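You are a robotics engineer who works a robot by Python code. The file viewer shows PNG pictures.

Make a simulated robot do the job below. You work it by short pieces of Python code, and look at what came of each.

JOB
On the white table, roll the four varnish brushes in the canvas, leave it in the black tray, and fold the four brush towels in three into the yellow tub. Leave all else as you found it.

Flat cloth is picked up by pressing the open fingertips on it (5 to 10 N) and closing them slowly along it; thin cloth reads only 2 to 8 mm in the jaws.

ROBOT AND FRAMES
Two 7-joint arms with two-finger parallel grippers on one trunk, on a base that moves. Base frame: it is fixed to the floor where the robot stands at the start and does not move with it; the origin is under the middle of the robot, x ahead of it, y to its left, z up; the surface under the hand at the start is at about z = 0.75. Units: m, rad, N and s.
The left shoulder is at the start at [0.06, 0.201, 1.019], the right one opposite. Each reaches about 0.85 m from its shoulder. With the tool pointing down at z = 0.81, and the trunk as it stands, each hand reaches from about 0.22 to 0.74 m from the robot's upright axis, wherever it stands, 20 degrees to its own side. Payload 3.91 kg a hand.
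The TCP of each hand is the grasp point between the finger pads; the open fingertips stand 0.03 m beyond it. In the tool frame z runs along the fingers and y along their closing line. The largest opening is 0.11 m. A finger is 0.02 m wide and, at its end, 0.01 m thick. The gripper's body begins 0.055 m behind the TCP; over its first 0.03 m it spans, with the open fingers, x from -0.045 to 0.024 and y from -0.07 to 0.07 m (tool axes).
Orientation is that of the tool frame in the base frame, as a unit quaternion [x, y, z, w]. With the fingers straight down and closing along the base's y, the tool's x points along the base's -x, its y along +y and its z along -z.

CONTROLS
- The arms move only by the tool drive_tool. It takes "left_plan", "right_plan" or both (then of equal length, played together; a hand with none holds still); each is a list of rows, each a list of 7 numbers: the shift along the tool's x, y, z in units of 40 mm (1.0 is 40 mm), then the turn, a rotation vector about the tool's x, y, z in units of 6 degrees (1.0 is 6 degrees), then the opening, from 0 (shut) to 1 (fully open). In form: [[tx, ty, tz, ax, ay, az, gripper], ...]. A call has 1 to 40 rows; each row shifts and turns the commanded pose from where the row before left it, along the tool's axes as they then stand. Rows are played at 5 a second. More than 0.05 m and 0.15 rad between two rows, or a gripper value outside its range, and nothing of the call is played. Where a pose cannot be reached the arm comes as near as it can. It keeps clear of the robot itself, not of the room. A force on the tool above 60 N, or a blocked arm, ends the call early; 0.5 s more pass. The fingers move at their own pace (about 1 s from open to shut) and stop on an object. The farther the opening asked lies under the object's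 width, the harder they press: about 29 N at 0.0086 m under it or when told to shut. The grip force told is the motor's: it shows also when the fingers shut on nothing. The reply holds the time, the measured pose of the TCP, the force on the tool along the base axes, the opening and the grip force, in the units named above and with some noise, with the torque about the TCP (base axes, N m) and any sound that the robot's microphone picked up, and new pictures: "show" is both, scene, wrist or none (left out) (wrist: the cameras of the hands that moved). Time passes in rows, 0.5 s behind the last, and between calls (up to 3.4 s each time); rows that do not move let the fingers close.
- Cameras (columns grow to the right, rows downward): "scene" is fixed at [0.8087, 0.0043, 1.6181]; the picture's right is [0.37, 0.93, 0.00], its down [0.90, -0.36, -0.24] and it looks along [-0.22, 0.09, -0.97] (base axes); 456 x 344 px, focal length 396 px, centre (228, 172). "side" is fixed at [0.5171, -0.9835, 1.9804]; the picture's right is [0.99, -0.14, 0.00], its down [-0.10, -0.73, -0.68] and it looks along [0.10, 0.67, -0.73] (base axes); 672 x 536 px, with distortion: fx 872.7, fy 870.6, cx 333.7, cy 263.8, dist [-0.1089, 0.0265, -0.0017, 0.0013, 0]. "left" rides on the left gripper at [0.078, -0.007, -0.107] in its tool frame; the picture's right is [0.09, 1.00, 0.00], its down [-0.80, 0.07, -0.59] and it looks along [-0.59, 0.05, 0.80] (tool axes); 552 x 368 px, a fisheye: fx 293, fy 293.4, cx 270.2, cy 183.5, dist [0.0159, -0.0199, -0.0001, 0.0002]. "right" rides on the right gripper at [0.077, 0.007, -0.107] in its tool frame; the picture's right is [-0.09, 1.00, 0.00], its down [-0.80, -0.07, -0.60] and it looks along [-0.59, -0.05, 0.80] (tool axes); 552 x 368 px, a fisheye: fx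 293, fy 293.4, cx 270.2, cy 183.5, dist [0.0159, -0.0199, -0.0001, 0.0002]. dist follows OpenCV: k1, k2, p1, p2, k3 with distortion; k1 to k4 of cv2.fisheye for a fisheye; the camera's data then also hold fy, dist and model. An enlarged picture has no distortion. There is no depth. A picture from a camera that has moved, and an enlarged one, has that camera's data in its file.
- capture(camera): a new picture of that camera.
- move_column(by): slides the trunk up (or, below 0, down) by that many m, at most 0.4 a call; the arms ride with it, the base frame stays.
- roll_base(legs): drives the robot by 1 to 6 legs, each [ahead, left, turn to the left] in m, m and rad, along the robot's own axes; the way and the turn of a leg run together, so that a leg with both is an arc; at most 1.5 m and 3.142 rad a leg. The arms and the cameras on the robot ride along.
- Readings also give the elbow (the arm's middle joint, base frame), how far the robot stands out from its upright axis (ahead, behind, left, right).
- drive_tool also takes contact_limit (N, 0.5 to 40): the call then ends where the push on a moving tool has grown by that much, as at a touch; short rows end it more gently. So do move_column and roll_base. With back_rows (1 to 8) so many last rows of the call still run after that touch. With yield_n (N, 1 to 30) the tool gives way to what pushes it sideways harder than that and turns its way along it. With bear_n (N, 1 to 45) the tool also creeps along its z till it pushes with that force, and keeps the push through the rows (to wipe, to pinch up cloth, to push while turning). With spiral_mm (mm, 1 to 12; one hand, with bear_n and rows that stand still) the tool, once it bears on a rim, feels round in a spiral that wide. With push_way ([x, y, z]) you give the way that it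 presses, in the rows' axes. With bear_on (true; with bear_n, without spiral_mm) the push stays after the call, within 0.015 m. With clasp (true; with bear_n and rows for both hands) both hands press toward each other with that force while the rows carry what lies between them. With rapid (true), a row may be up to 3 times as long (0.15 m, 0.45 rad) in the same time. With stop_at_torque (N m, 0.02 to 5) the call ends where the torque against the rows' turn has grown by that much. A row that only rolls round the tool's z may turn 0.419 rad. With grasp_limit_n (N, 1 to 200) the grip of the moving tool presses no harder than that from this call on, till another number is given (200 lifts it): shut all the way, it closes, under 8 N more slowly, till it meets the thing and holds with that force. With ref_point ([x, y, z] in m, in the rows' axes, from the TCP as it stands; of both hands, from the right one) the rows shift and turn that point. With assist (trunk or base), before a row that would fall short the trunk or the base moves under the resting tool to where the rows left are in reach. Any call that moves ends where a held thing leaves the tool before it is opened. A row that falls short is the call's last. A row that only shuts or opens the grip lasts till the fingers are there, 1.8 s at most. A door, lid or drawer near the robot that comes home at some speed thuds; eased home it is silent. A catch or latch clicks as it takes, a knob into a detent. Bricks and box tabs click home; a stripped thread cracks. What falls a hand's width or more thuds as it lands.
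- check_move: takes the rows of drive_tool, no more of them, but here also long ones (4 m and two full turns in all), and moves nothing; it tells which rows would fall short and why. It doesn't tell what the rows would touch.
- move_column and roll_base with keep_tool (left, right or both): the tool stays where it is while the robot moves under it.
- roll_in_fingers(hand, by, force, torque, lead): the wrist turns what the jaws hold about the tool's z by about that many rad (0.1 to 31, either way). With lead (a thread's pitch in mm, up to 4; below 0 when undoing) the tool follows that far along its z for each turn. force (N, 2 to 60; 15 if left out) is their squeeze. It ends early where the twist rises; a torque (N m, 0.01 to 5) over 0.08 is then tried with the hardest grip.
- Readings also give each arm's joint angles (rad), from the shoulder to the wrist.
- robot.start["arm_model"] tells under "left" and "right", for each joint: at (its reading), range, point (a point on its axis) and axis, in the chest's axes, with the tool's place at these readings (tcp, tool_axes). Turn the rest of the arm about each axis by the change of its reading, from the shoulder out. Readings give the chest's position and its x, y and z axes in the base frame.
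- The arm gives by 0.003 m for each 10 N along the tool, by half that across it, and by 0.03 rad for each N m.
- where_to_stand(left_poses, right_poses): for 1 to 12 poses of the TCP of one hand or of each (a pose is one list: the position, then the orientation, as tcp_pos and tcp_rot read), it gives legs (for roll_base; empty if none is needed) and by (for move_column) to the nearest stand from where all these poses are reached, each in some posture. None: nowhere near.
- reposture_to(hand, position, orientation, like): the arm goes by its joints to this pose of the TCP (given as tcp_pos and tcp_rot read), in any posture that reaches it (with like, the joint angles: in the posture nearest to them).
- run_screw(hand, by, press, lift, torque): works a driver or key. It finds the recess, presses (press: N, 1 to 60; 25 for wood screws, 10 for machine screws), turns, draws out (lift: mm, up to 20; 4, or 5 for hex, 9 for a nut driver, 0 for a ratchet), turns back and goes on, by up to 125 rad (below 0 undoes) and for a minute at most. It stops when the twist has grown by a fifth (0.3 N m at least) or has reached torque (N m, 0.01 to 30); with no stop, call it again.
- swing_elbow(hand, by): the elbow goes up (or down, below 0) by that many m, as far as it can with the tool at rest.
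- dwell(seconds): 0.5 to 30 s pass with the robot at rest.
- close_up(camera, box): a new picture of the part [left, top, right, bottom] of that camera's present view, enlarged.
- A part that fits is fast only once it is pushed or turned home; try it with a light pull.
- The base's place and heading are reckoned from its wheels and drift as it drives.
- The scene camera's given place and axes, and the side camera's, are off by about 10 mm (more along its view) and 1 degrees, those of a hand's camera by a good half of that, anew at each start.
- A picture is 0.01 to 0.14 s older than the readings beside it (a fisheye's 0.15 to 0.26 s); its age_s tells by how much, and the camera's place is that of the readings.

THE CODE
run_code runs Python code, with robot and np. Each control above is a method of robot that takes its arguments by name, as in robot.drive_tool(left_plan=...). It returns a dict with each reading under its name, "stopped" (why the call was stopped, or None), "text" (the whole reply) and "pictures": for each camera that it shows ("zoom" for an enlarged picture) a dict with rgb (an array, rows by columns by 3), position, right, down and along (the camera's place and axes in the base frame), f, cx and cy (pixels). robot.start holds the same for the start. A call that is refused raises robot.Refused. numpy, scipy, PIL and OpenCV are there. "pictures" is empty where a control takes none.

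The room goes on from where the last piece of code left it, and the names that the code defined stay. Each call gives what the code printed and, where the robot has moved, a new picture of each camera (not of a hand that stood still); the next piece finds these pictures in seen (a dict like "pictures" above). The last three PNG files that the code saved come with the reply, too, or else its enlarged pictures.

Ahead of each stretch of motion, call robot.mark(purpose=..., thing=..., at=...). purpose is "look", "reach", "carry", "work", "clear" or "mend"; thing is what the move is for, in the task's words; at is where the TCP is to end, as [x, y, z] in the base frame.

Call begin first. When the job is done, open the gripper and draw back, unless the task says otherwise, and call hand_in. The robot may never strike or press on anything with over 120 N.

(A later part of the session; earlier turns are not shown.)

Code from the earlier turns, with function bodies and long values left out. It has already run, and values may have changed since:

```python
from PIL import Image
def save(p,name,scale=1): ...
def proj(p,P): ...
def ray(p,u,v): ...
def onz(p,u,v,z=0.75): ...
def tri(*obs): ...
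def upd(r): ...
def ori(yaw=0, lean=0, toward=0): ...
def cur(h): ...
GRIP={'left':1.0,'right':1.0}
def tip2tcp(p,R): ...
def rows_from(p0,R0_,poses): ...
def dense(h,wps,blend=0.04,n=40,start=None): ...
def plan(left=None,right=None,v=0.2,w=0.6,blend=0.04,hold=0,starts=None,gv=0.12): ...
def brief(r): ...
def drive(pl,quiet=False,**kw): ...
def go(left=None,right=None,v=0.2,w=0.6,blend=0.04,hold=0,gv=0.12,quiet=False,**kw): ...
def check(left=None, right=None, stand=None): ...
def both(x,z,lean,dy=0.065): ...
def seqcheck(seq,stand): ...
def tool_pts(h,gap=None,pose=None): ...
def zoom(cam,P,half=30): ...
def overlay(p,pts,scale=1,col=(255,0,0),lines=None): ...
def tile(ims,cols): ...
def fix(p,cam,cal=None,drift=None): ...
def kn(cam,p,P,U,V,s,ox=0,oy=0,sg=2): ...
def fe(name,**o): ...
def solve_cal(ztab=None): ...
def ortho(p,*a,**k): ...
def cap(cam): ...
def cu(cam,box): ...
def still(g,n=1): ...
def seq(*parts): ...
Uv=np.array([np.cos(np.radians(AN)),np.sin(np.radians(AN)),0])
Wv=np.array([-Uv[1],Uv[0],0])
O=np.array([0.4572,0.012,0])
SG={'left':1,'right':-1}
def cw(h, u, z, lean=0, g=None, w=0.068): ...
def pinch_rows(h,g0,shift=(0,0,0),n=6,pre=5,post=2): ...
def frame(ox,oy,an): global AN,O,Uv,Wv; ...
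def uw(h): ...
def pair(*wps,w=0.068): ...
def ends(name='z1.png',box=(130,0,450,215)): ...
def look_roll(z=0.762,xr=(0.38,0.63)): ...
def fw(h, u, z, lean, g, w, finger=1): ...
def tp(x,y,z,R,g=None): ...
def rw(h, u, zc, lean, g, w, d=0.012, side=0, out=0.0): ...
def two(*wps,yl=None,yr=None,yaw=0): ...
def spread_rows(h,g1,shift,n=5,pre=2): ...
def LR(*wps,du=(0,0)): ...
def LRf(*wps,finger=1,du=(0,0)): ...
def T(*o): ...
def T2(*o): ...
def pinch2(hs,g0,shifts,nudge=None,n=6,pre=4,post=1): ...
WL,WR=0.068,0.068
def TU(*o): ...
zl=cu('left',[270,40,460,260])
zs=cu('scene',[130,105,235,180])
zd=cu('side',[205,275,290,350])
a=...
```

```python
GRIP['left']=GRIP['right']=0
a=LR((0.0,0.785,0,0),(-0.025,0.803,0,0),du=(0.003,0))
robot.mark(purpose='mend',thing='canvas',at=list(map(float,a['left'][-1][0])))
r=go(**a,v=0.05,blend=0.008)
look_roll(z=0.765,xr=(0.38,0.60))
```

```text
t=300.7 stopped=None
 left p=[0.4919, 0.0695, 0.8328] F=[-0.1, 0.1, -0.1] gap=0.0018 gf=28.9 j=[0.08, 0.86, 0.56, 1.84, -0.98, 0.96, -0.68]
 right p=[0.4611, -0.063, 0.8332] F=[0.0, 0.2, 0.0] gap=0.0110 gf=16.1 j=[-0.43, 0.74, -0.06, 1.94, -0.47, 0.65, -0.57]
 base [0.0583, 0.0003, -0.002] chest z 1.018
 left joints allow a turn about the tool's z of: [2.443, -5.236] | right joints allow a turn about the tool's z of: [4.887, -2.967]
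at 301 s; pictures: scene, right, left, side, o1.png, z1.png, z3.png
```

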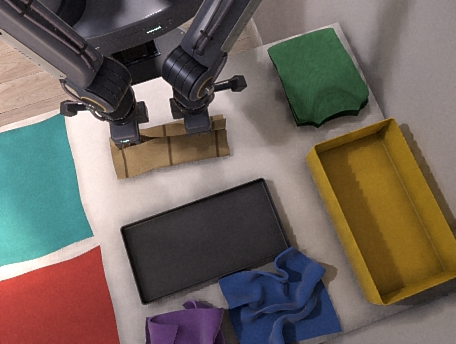

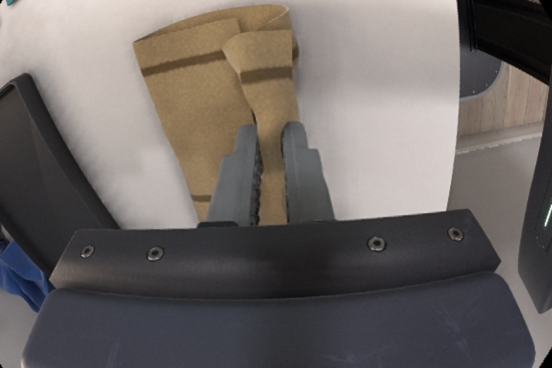

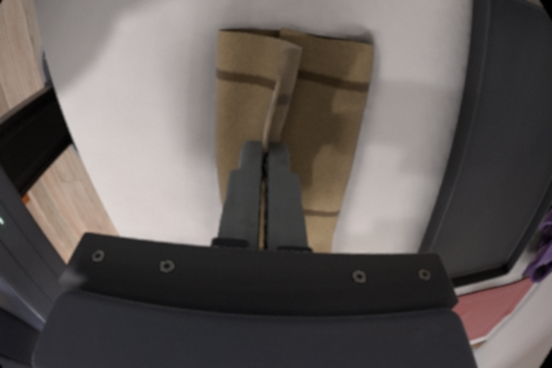

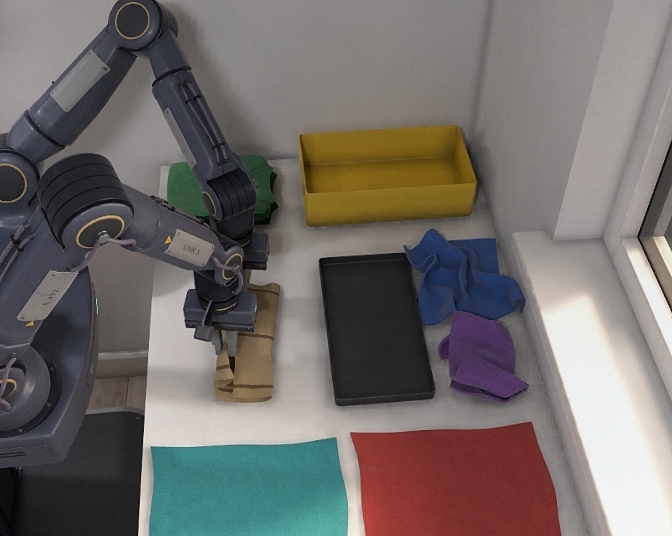

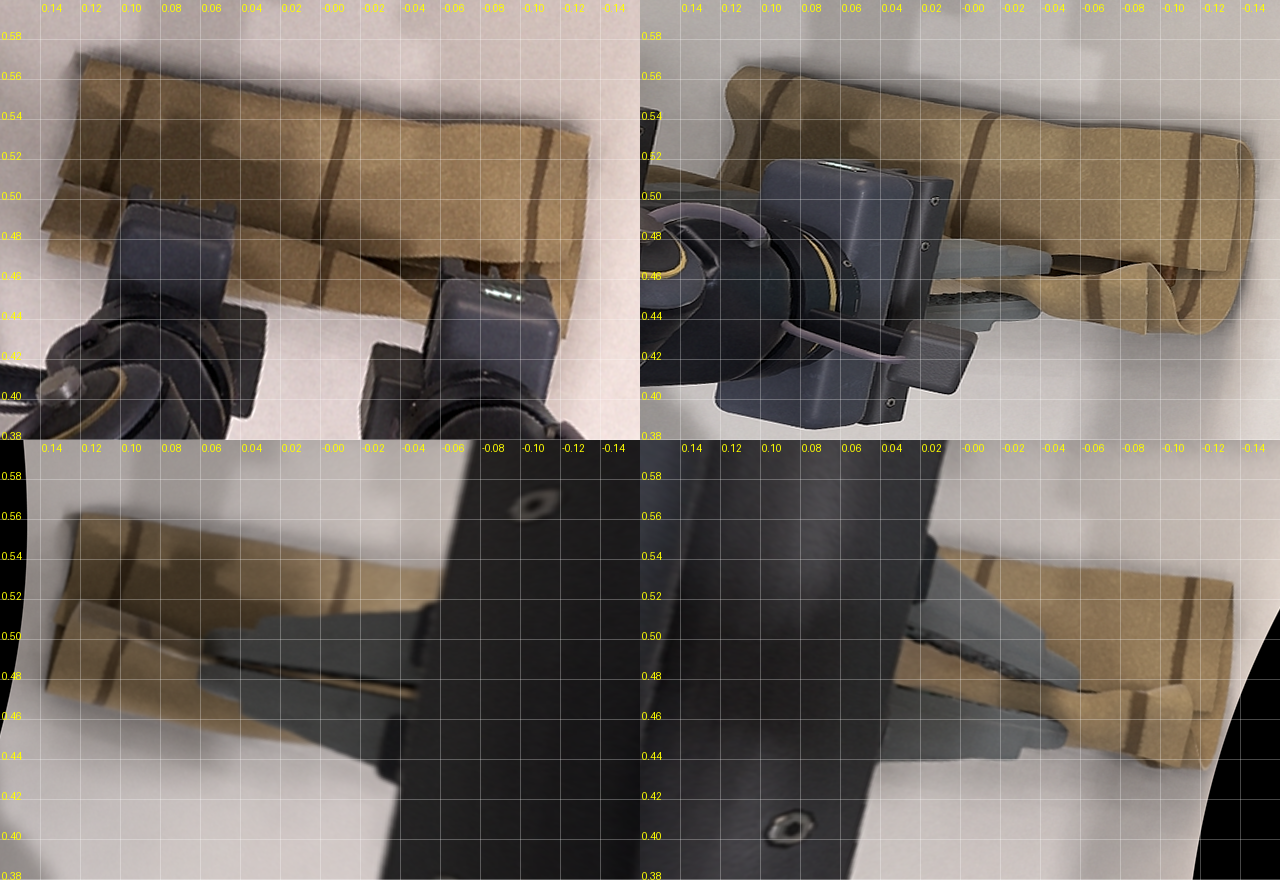

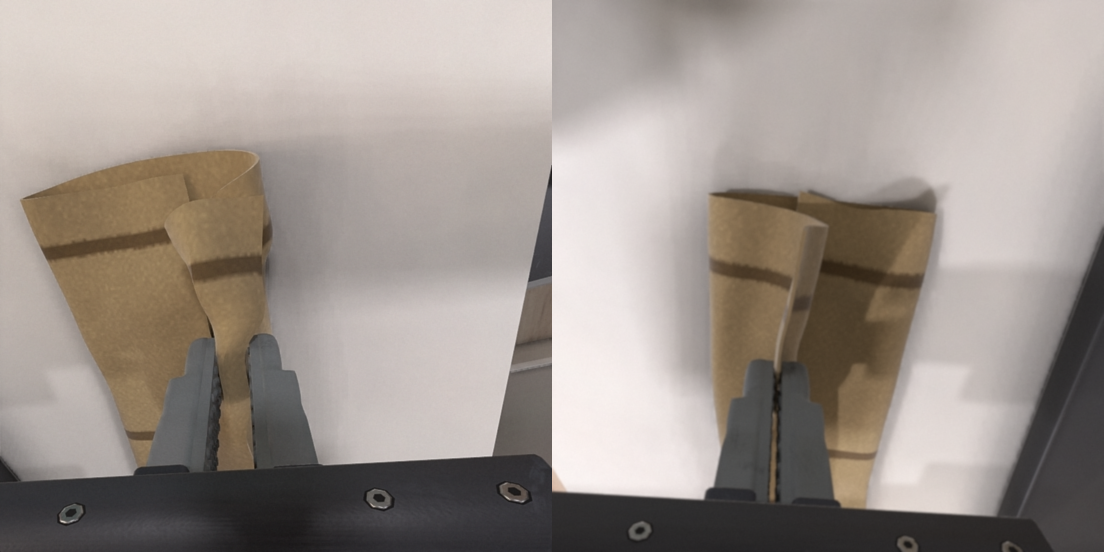

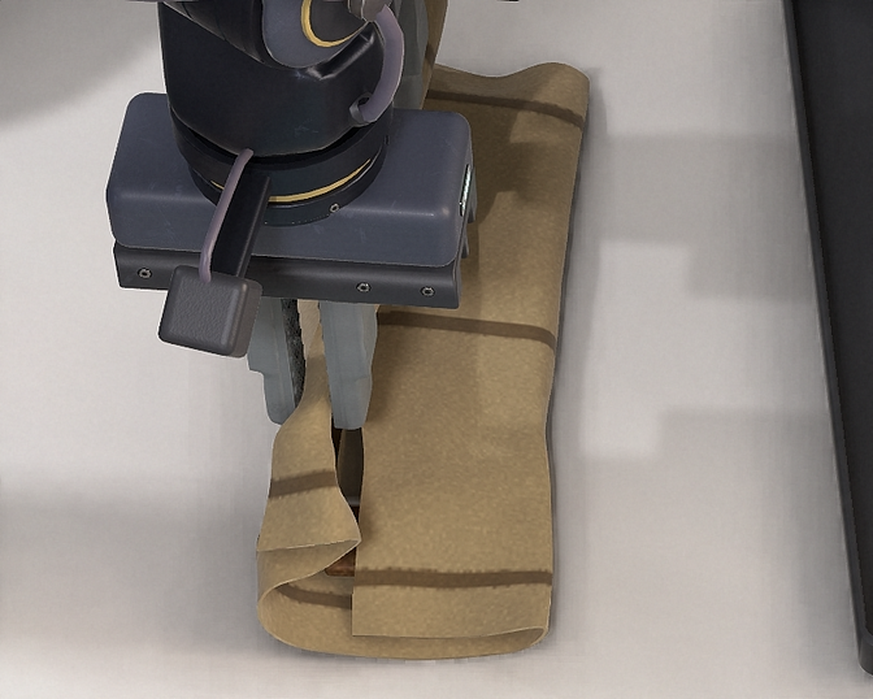

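```python
def pw(h,x,y,z,lean,an,g): 
    R=ori(-90*SG[h]+an,lean,an);return tp(x,y,z,R,g)
print(cur('left')[0],cur('right')[0])
a=dict(left=[pw('left',0.45,0.078,0.805,6,-10,0),pw('left',0.405,0.086,0.785,12,-6,0),pw('left',0.376,0.088,0.768,14,-3,0),pw('left',0.381,0.088,0.757,6,-3,0)],
       right=[pw('right',0.43,-0.057,0.800,6,-10,0),pw('right',0.398,-0.051,0.783,12,-6,0),pw('right',0.380,-0.048,0.768,14,-3,0),pw('right',0.385,-0.048,0.757,6,-3,0)])
print(check(**a))
robot.mark(purpose='mend',thing='canvas',at=list(map(float,a['left'][-1][0])))
r=go(**a,v=0.07,blend=0.012)
def look2(z=0.753,xr=(0.30,0.60),yr=(-0.16,0.18)):
    zs=cu('scene',[85,55,265,205]);zd=cu('side',[150,255,330,425])
    tile([ortho(q,xr,yr,z=z,res=0.0005,grid=0.02) for q in(zs,zd,cap('left'),cap('right'))],2).save('o1.png');ends()
look2()
```

```text
[0.4919 0.0695 0.8328] [ 0.4611 -0.063   0.8332]
every row is in reach
t=304.1 stopped=None
 left p=[0.3842, 0.0882, 0.7867] F=[-0.1, -0.2, -0.2] gap=0.0018 gf=28.8 j=[0.06, 0.84, 0.46, 2.16, -1.06, 0.76, -0.32]
 right p=[0.3876, -0.0478, 0.7867] F=[0.2, 0.1, 0.4] gap=0.0110 gf=15.3 j=[-0.48, 0.83, -0.05, 2.09, -0.47, 0.51, -0.62]
 base [0.0583, 0.0003, -0.002] chest z 1.018
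 left joints allow a turn about the tool's z of: [2.793, -5.236] | right joints allow a turn about the tool's z of: [5.061, -2.967]
at 304 s; pictures: scene, right, left, side, o1.png, z1.png
```

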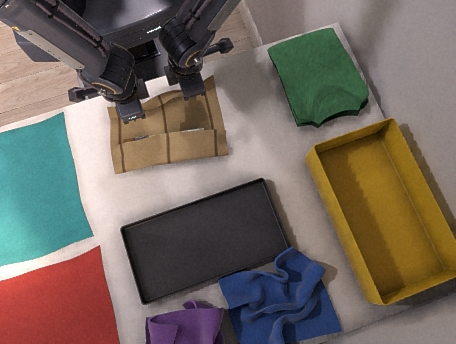

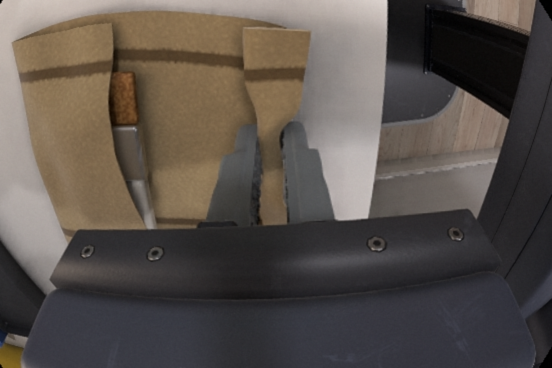

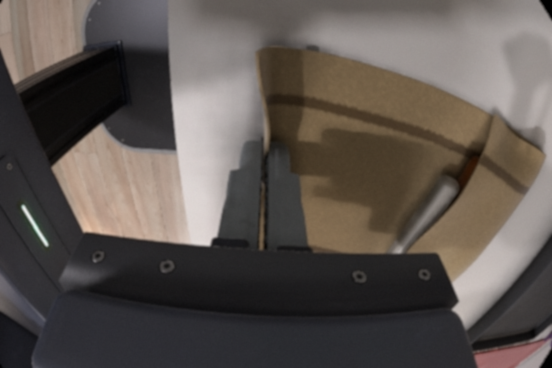

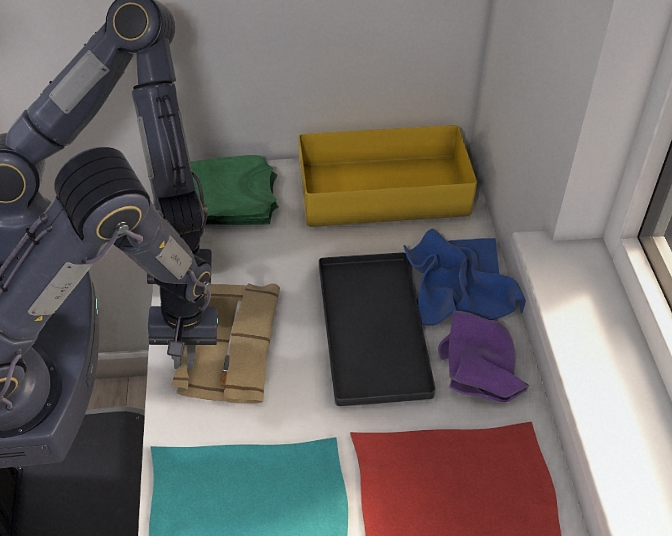

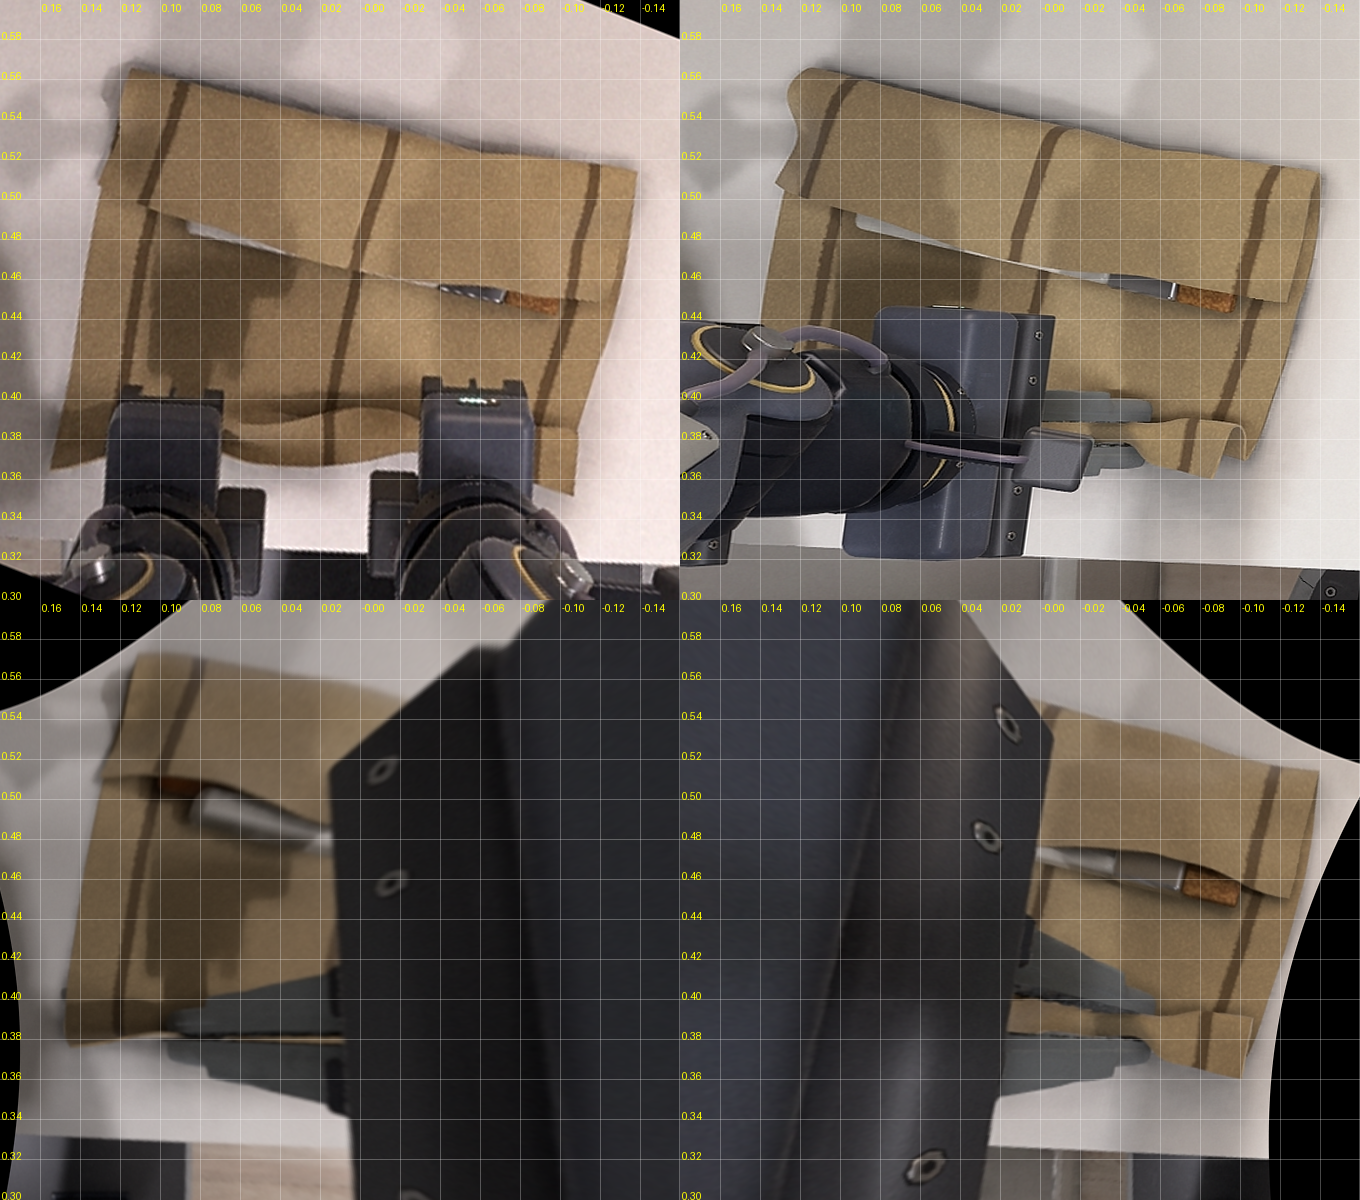

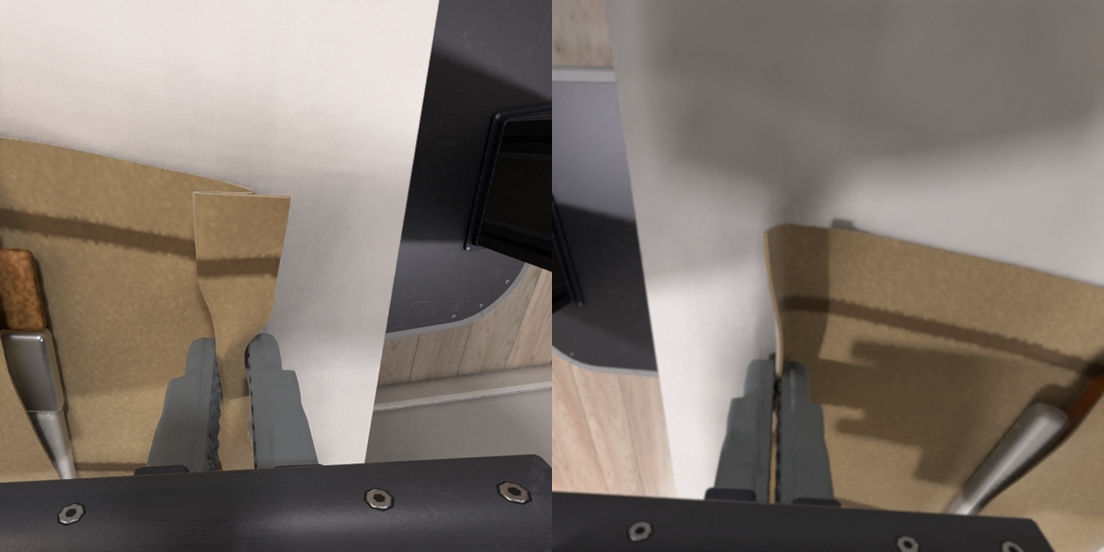

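```python
a=dict(left=[pw('left',0.366,0.089,0.756,0,-5,0.032),pw('left',0.348,0.090,0.7555,0,-6,0.036),pw('left',0.35,0.090,0.775,0,-8,0.04)],
       right=[pw('right',0.372,-0.047,0.7555,0,-5,0.036),pw('right',0.342,-0.044,0.755,0,-6,0.036),pw('right',0.345,-0.044,0.775,0,-8,0.04)])
print(check(**a))
robot.mark(purpose='mend',thing='canvas',at=list(map(float,a['left'][-1][0])))
r=go(**a,v=0.06,blend=0.004,gv=0.05)
look2()
```

```text
every row is in reach
t=306.1 stopped=None
 left p=[0.35, 0.09, 0.8054] F=[0.1, 0.1, -0.4] gap=0.0400 gf=0.1 j=[-0.04, 0.73, 0.43, 2.34, -1.2, 0.66, -0.16]
 right p=[0.3444, -0.044, 0.8042] F=[0.2, 0.1, 0.0] gap=0.0398 gf=0.2 j=[-0.74, 0.76, -0.19, 2.28, -0.48, 0.35, -0.36]
 base [0.0583, 0.0003, -0.002] chest z 1.018
 left joints allow a turn about the tool's z of: [2.967, -5.411] | right joints allow a turn about the tool's z of: [4.887, -3.316]
at 306 s; pictures: scene, right, left, side, o1.png, z1.png
```

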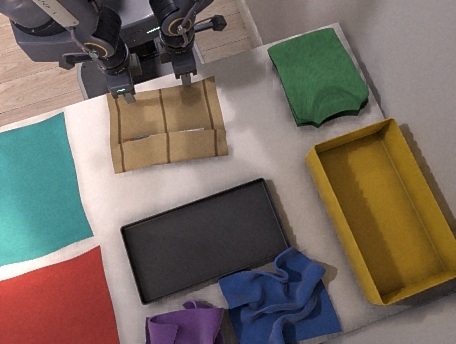

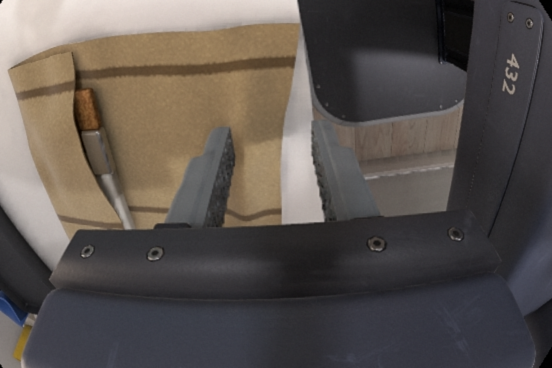

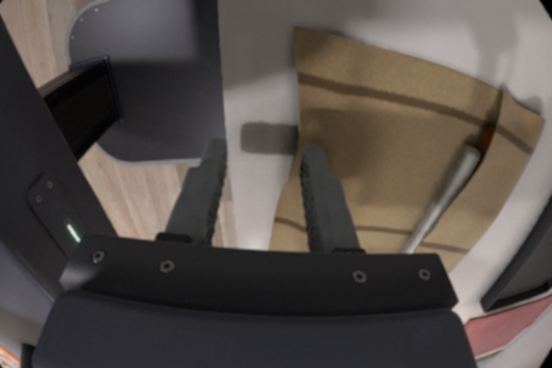

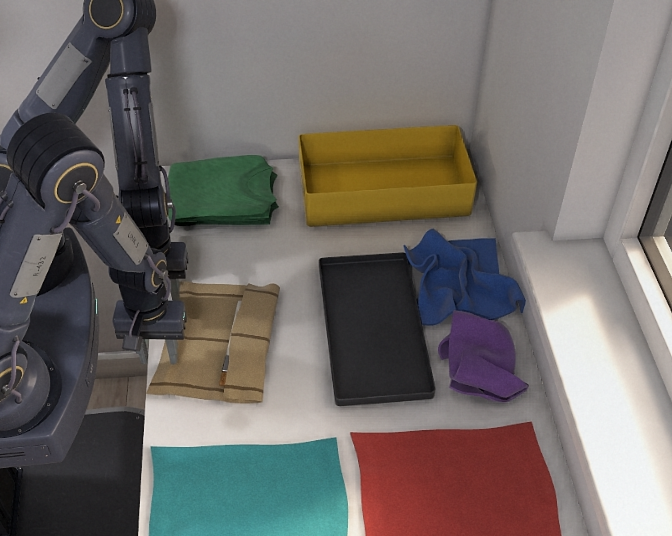

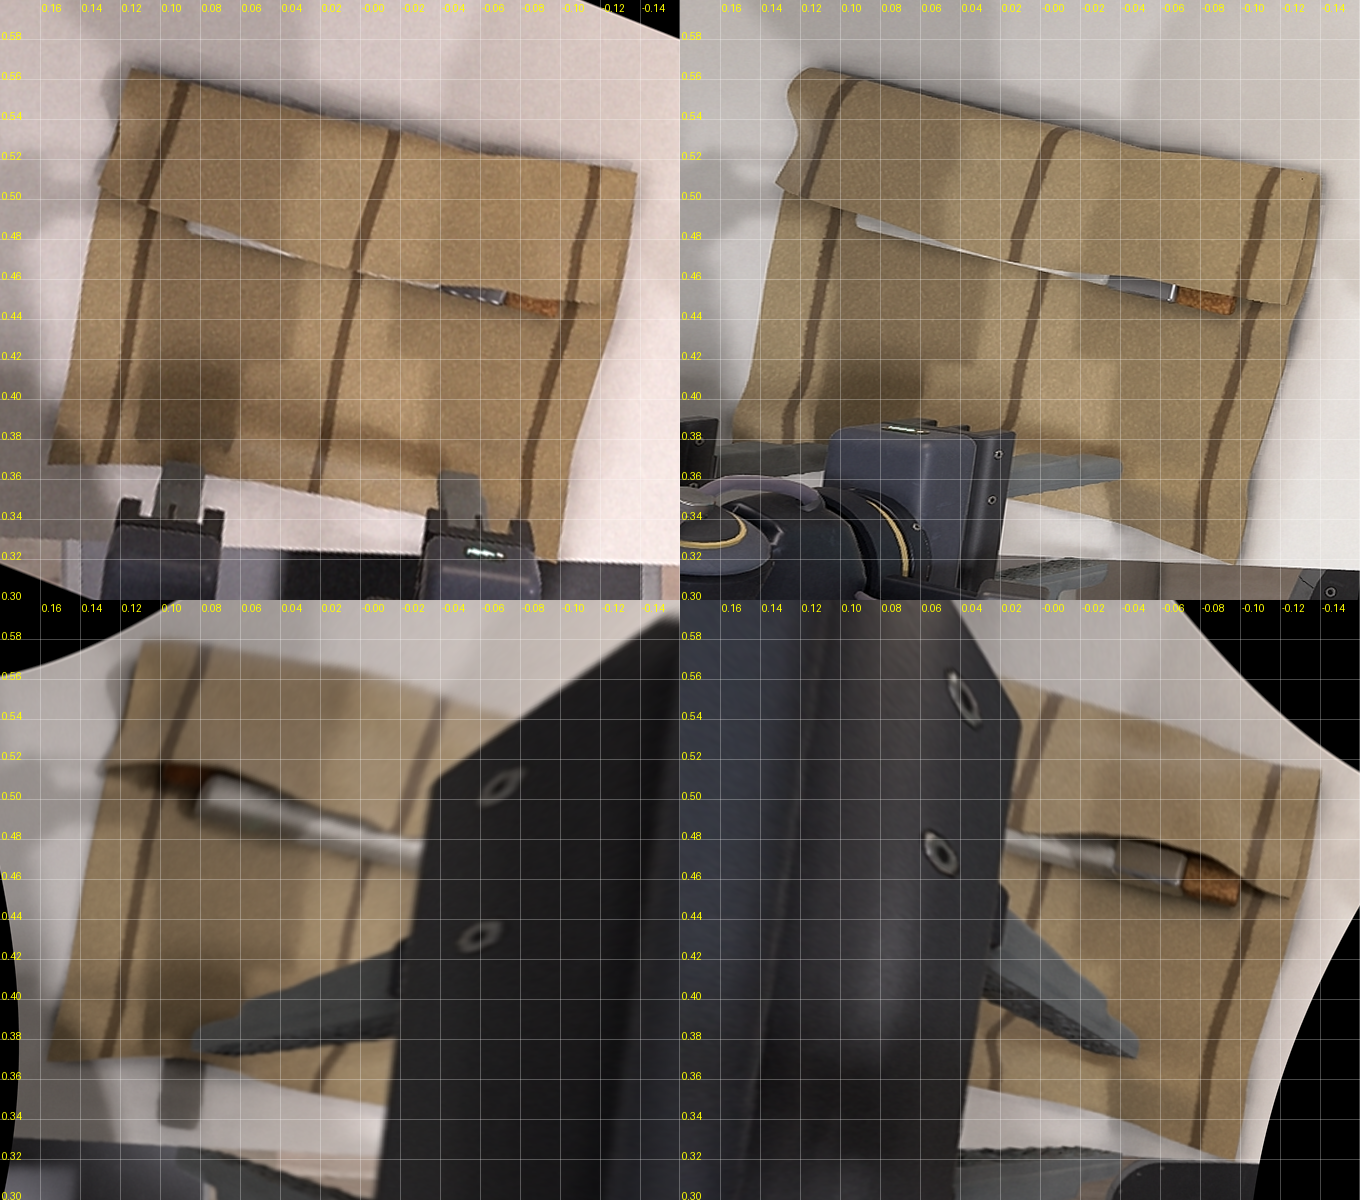

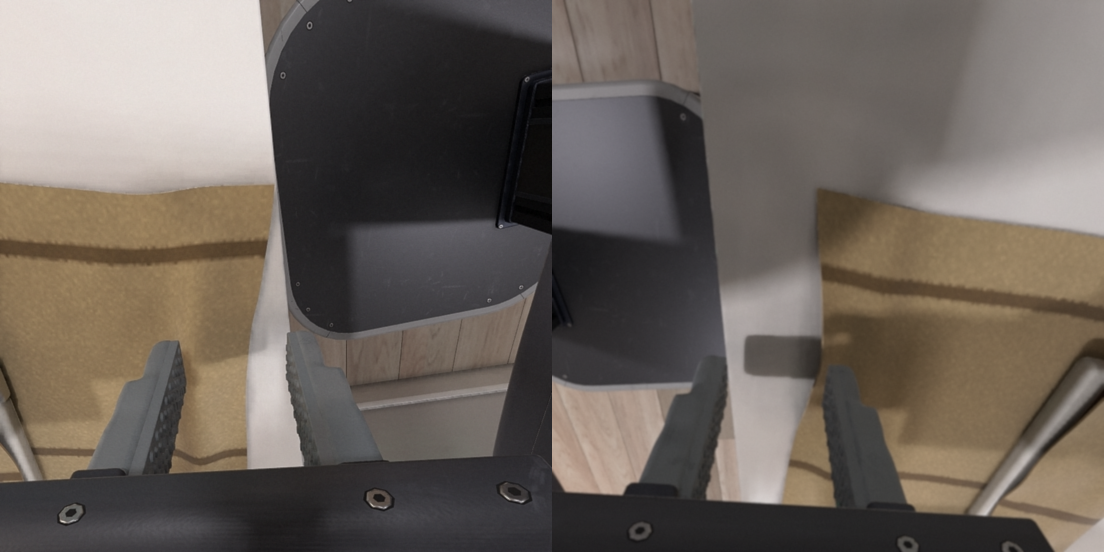

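```python
frame(0.491,0.0,-13)
zs=cu('scene',[105,110,235,180]);zd=cu('side',[205,280,290,405])
save(zs,'a.png',2);save(zd,'b.png',1.5)
zl=cu('left',[380,60,552,260]);zr=cu('right',[0,30,170,230])
tile([Image.fromarray(z['rgb']).resize((828,828),Image.LANCZOS) for z in(zr,zl)],2).save('c.png')
```

```text
at 306 s; pictures: a.png, b.png, c.png
```

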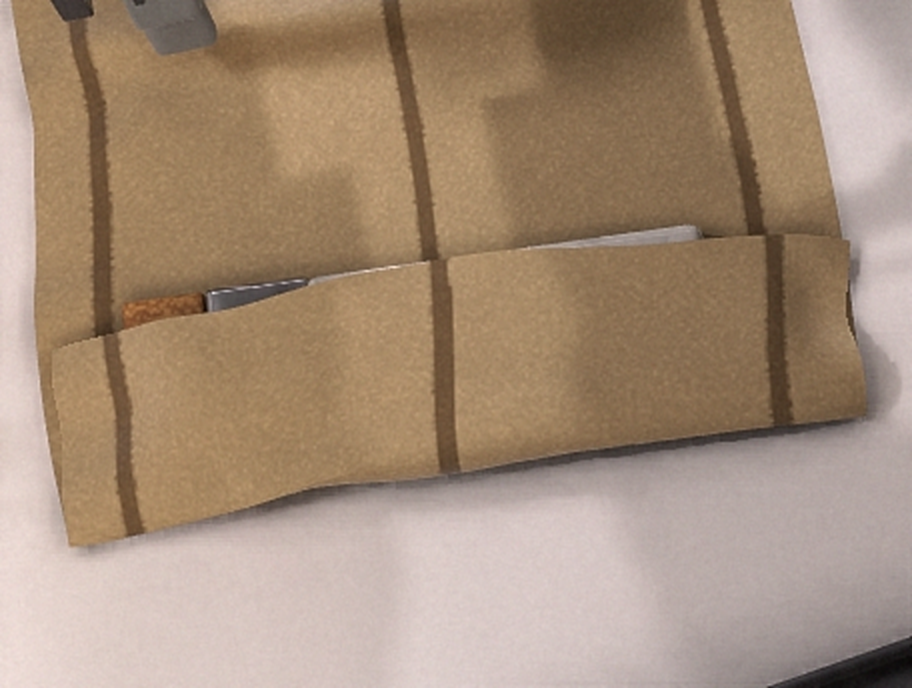

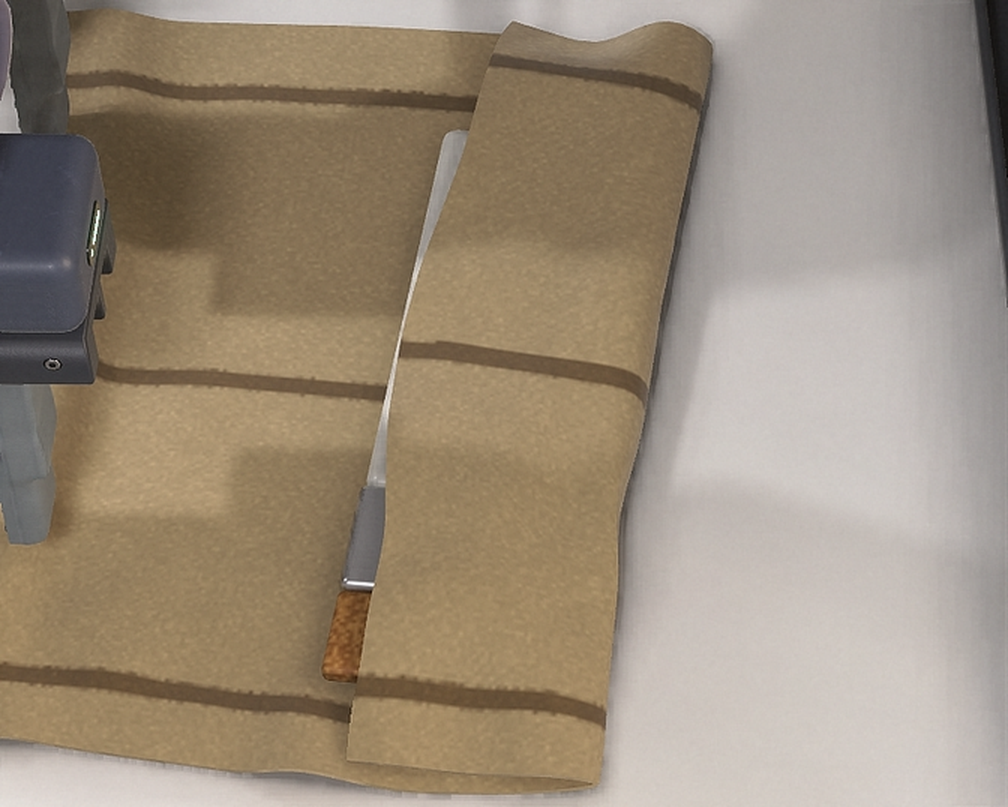

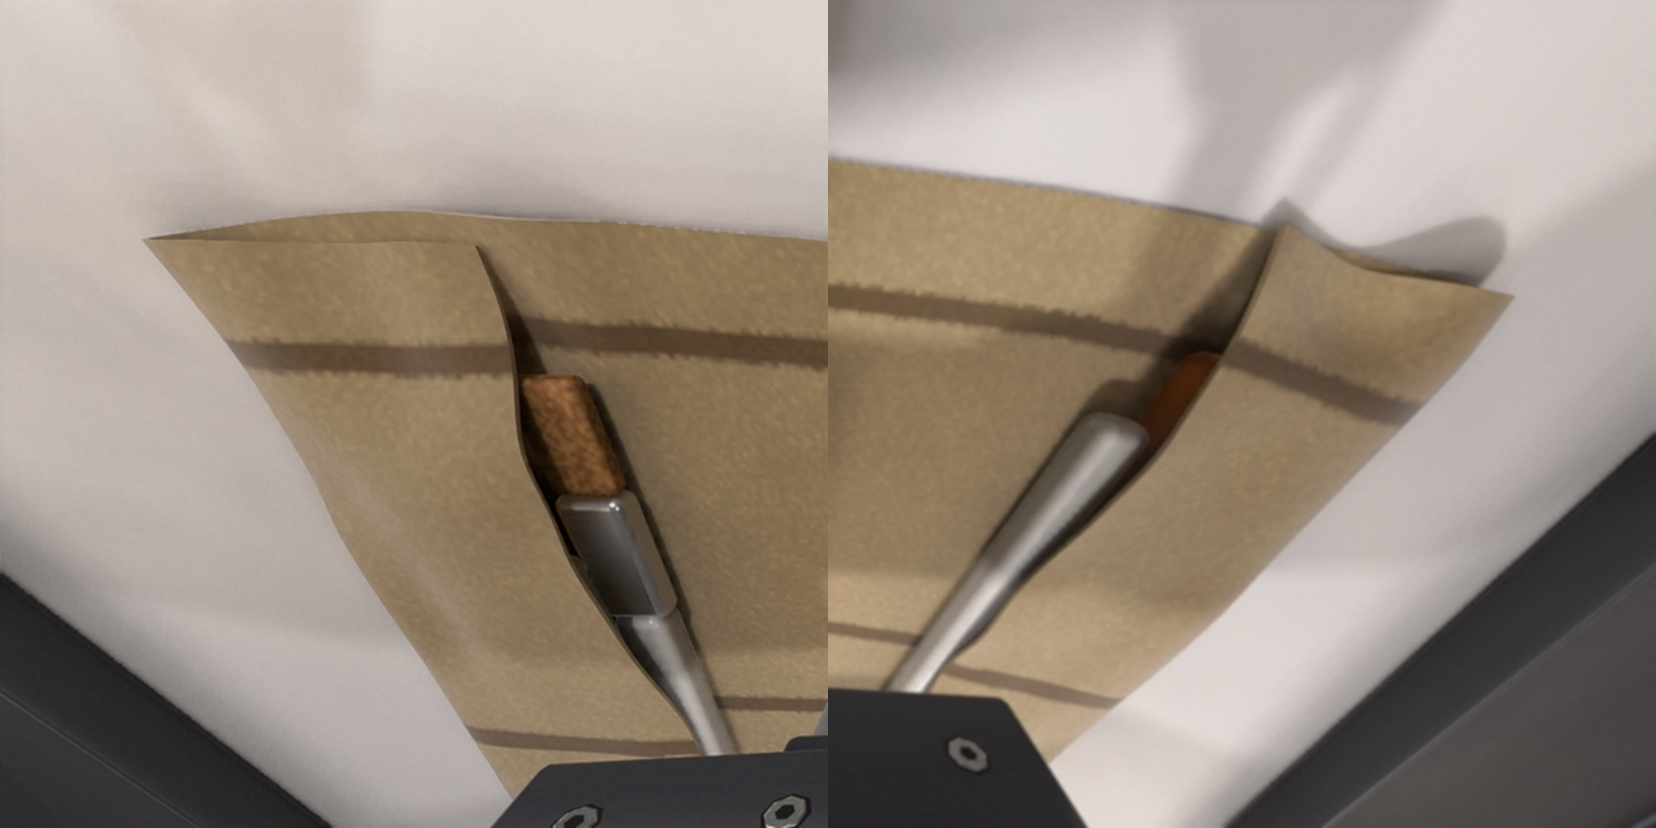

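```python
print('edge R stripe',TU((zs,112,334,2),(zd,358,686,1.5),(zr,514,360,1.5)))
print('edge M stripe',TU((zs,438,261,2),(zd,400,350,1.5)))
print('edge L stripe',TU((zs,775,236,2),(zd,491,60,1.5),(zl,1232-828,345,1.5)))
print('white head corner',TU((zs,122,304,2),(zd,324,672,1.5),(zr,580,378,1.5)))
print('white ferrule corner',TU((zs,207,292,2),(zd,343,583,1.5),(zr,620,505,1.5)))
print('white handle end',TU((zs,697,228,2),(zd,445,133,1.5),(zl,1100-828,420,1.5)))
def edge3(pa,pts,pb,curve,sa,sb):
    # height of an edge: intersect rays of a with the nearest ray of a curve seen in b
    cv=np.array(curve,float);t=np.linspace(0,len(cv)-1,400);C=np.stack([np.interp(t,np.arange(len(cv)),cv[:,i]) for i in range(2)],1)
    for u,v in pts:
        best=min((tri((pa,u/sa,v/sa),(pb,c[0]/sb,c[1]/sb)) for c in C),key=lambda r:sum(r[1]));t_=best[0]-O
        print(np.round([t_@Uv,t_@Wv,best[0][2]],4),best[1])
edge3(zs,[(180,318),(230,308),(300,288),(360,273)],zr,[(514,360),(519,430),(530,470),(555,520),(585,580),(630,655),(690,725)],2,1.5)
edge3(zs,[(520,249),(600,243),(660,240),(720,237)],zl,[(404,345),(370,395),(330,455),(280,510),(200,578),(150,640)],2,1.5)
```

```text
edge R stripe (array([-0.0139, -0.1099,  0.7597]), [1.4, 1.4, 3.5])
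edge M stripe (array([-0.0213, -0.0016,  0.7651]), [0.3, 0.5])
edge L stripe (array([-0.0124,  0.1068,  0.7679]), [1.1, 4.1, 5.6])
white head corner (array([-0.0243, -0.1057,  0.758 ]), [0.6, 0.4, 1.9])
white ferrule corner (array([-0.0235, -0.0777,  0.7606]), [0.8, 1.7, 1.7])
white handle end (array([-0.0221,  0.0824,  0.7612]), [1.2, 3.2, 2.6])
[-0.0127 -0.0851  0.7689] [0.1, 0.1]
[-0.0134 -0.0688  0.7698] [0.0, 0.1]
[-0.0162 -0.0457  0.7714] [0.0, 0.1]
[-0.0191 -0.0264  0.7697] [0.1, 0.2]
[-0.019   0.0255  0.7711] [0.0, 0.0]
[-0.0167  0.0512  0.7724] [0.1, 0.1]
[-0.0144  0.0705  0.7737] [0.0, 0.0]
[-0.0131  0.0897  0.7722] [0.0, 0.1]
at 306 s; pictures: none, as the robot has not moved
```

```python
WL,WR=0.070,0.048;G=0.108
a=LRf((-0.075,0.785,0,0.085),(-0.034,0.778,0,G),(-0.024,0.766,0,G),(-0.014,0.7665,0,G),(-0.008,0.7688,0,G),(0.016,0.7692,0,G),(0.030,0.774,0,G),(0.060,0.776,0,G),finger=-1)
print(check(**a))
robot.mark(purpose='mend',thing='canvas',at=list(map(float,a['left'][-1][0])))
r=go(**a,v=[0.15,0.12,0.07,0.04,0.04,0.04,0.04,0.05],blend=[0.02,0.006,0.003,0.002,0.002,0.003,0.003],gv=0.1)
look2(z=0.758,xr=(0.40,0.67))
```

```text
every row is in reach
t=310.3 stopped=None
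 left p=[0.6173, 0.0414, 0.8058] F=[-0.3, 0.1, 0.1] gap=0.1074 gf=0.1 j=[-0.0, 1.14, 0.51, 1.29, -0.93, 1.11, -0.96]
 right p=[0.5922, -0.0719, 0.8063] F=[0.1, 0.1, 0.2] gap=0.1068 gf=0.1 j=[-0.28, 0.98, -0.05, 1.45, -0.4, 0.84, -0.81]
 base [0.0583, 0.0003, -0.002] chest z 1.018
 left joints allow a turn about the tool's z of: [2.094, -2.618] | right joints allow a turn about the tool's z of: [2.618, -2.618]
at 310 s; pictures: scene, right, left, side, o1.png, z1.png
```

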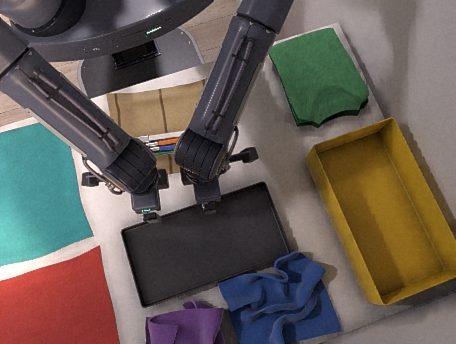

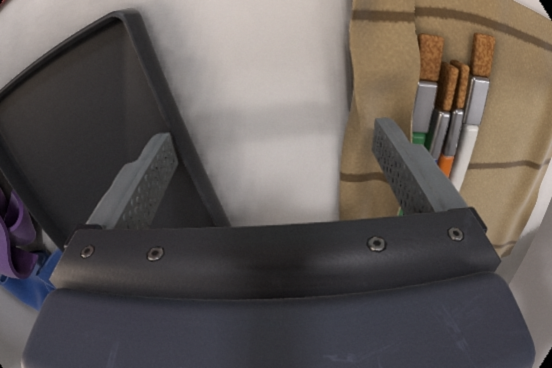

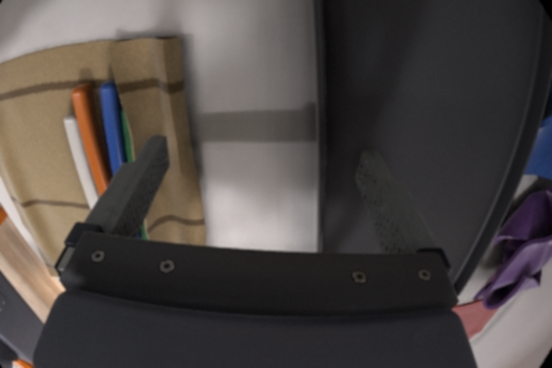

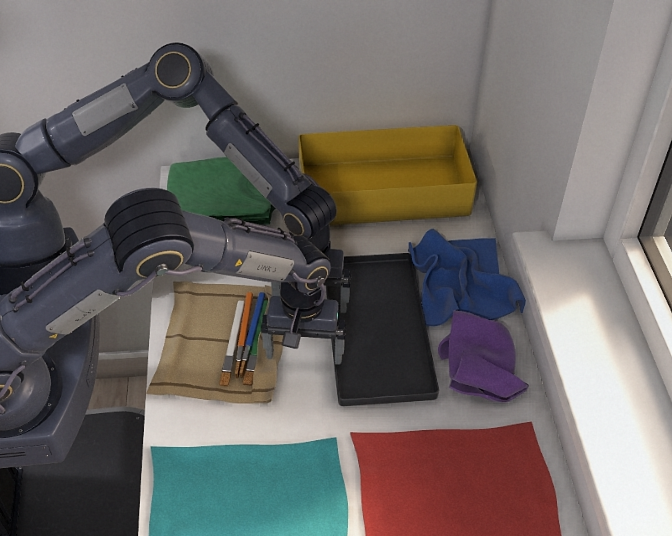

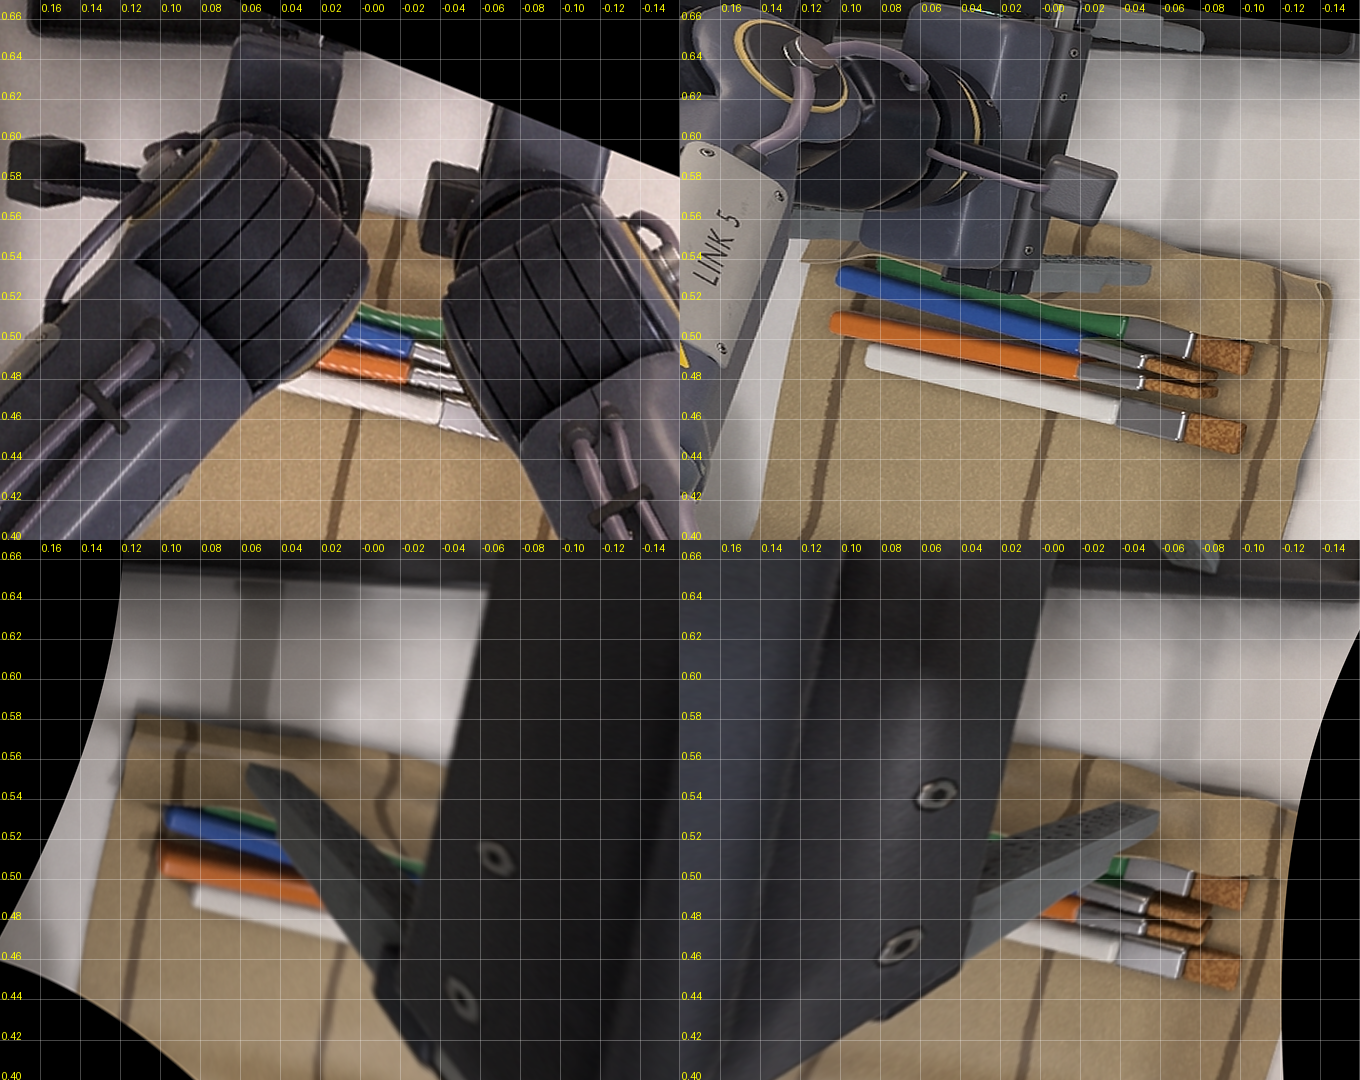

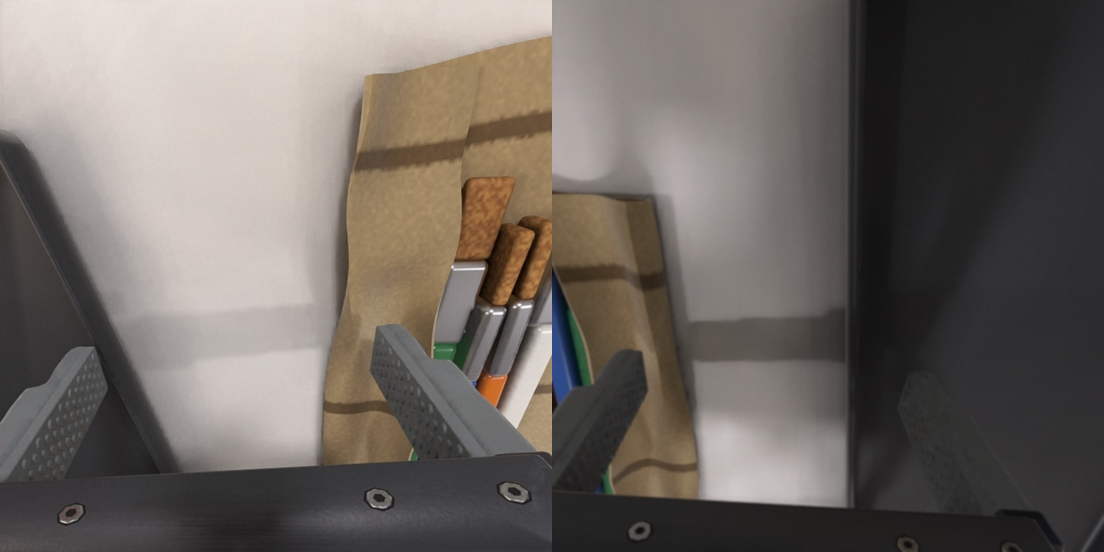

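```python
zd=cu('side',[210,280,300,410]);save(zd,'b.png',1.5)
zl=cu('left',[50,20,230,250]);zr=cu('right',[320,0,520,230])
tile([Image.fromarray(z['rgb']).resize((828,828),Image.LANCZOS) for z in(zr,zl)],2).save('c.png')
save(cu('side',[235,365,295,410]),'a.png',1.3)
```

```text
at 310 s; pictures: b.png, c.png, a.png
```

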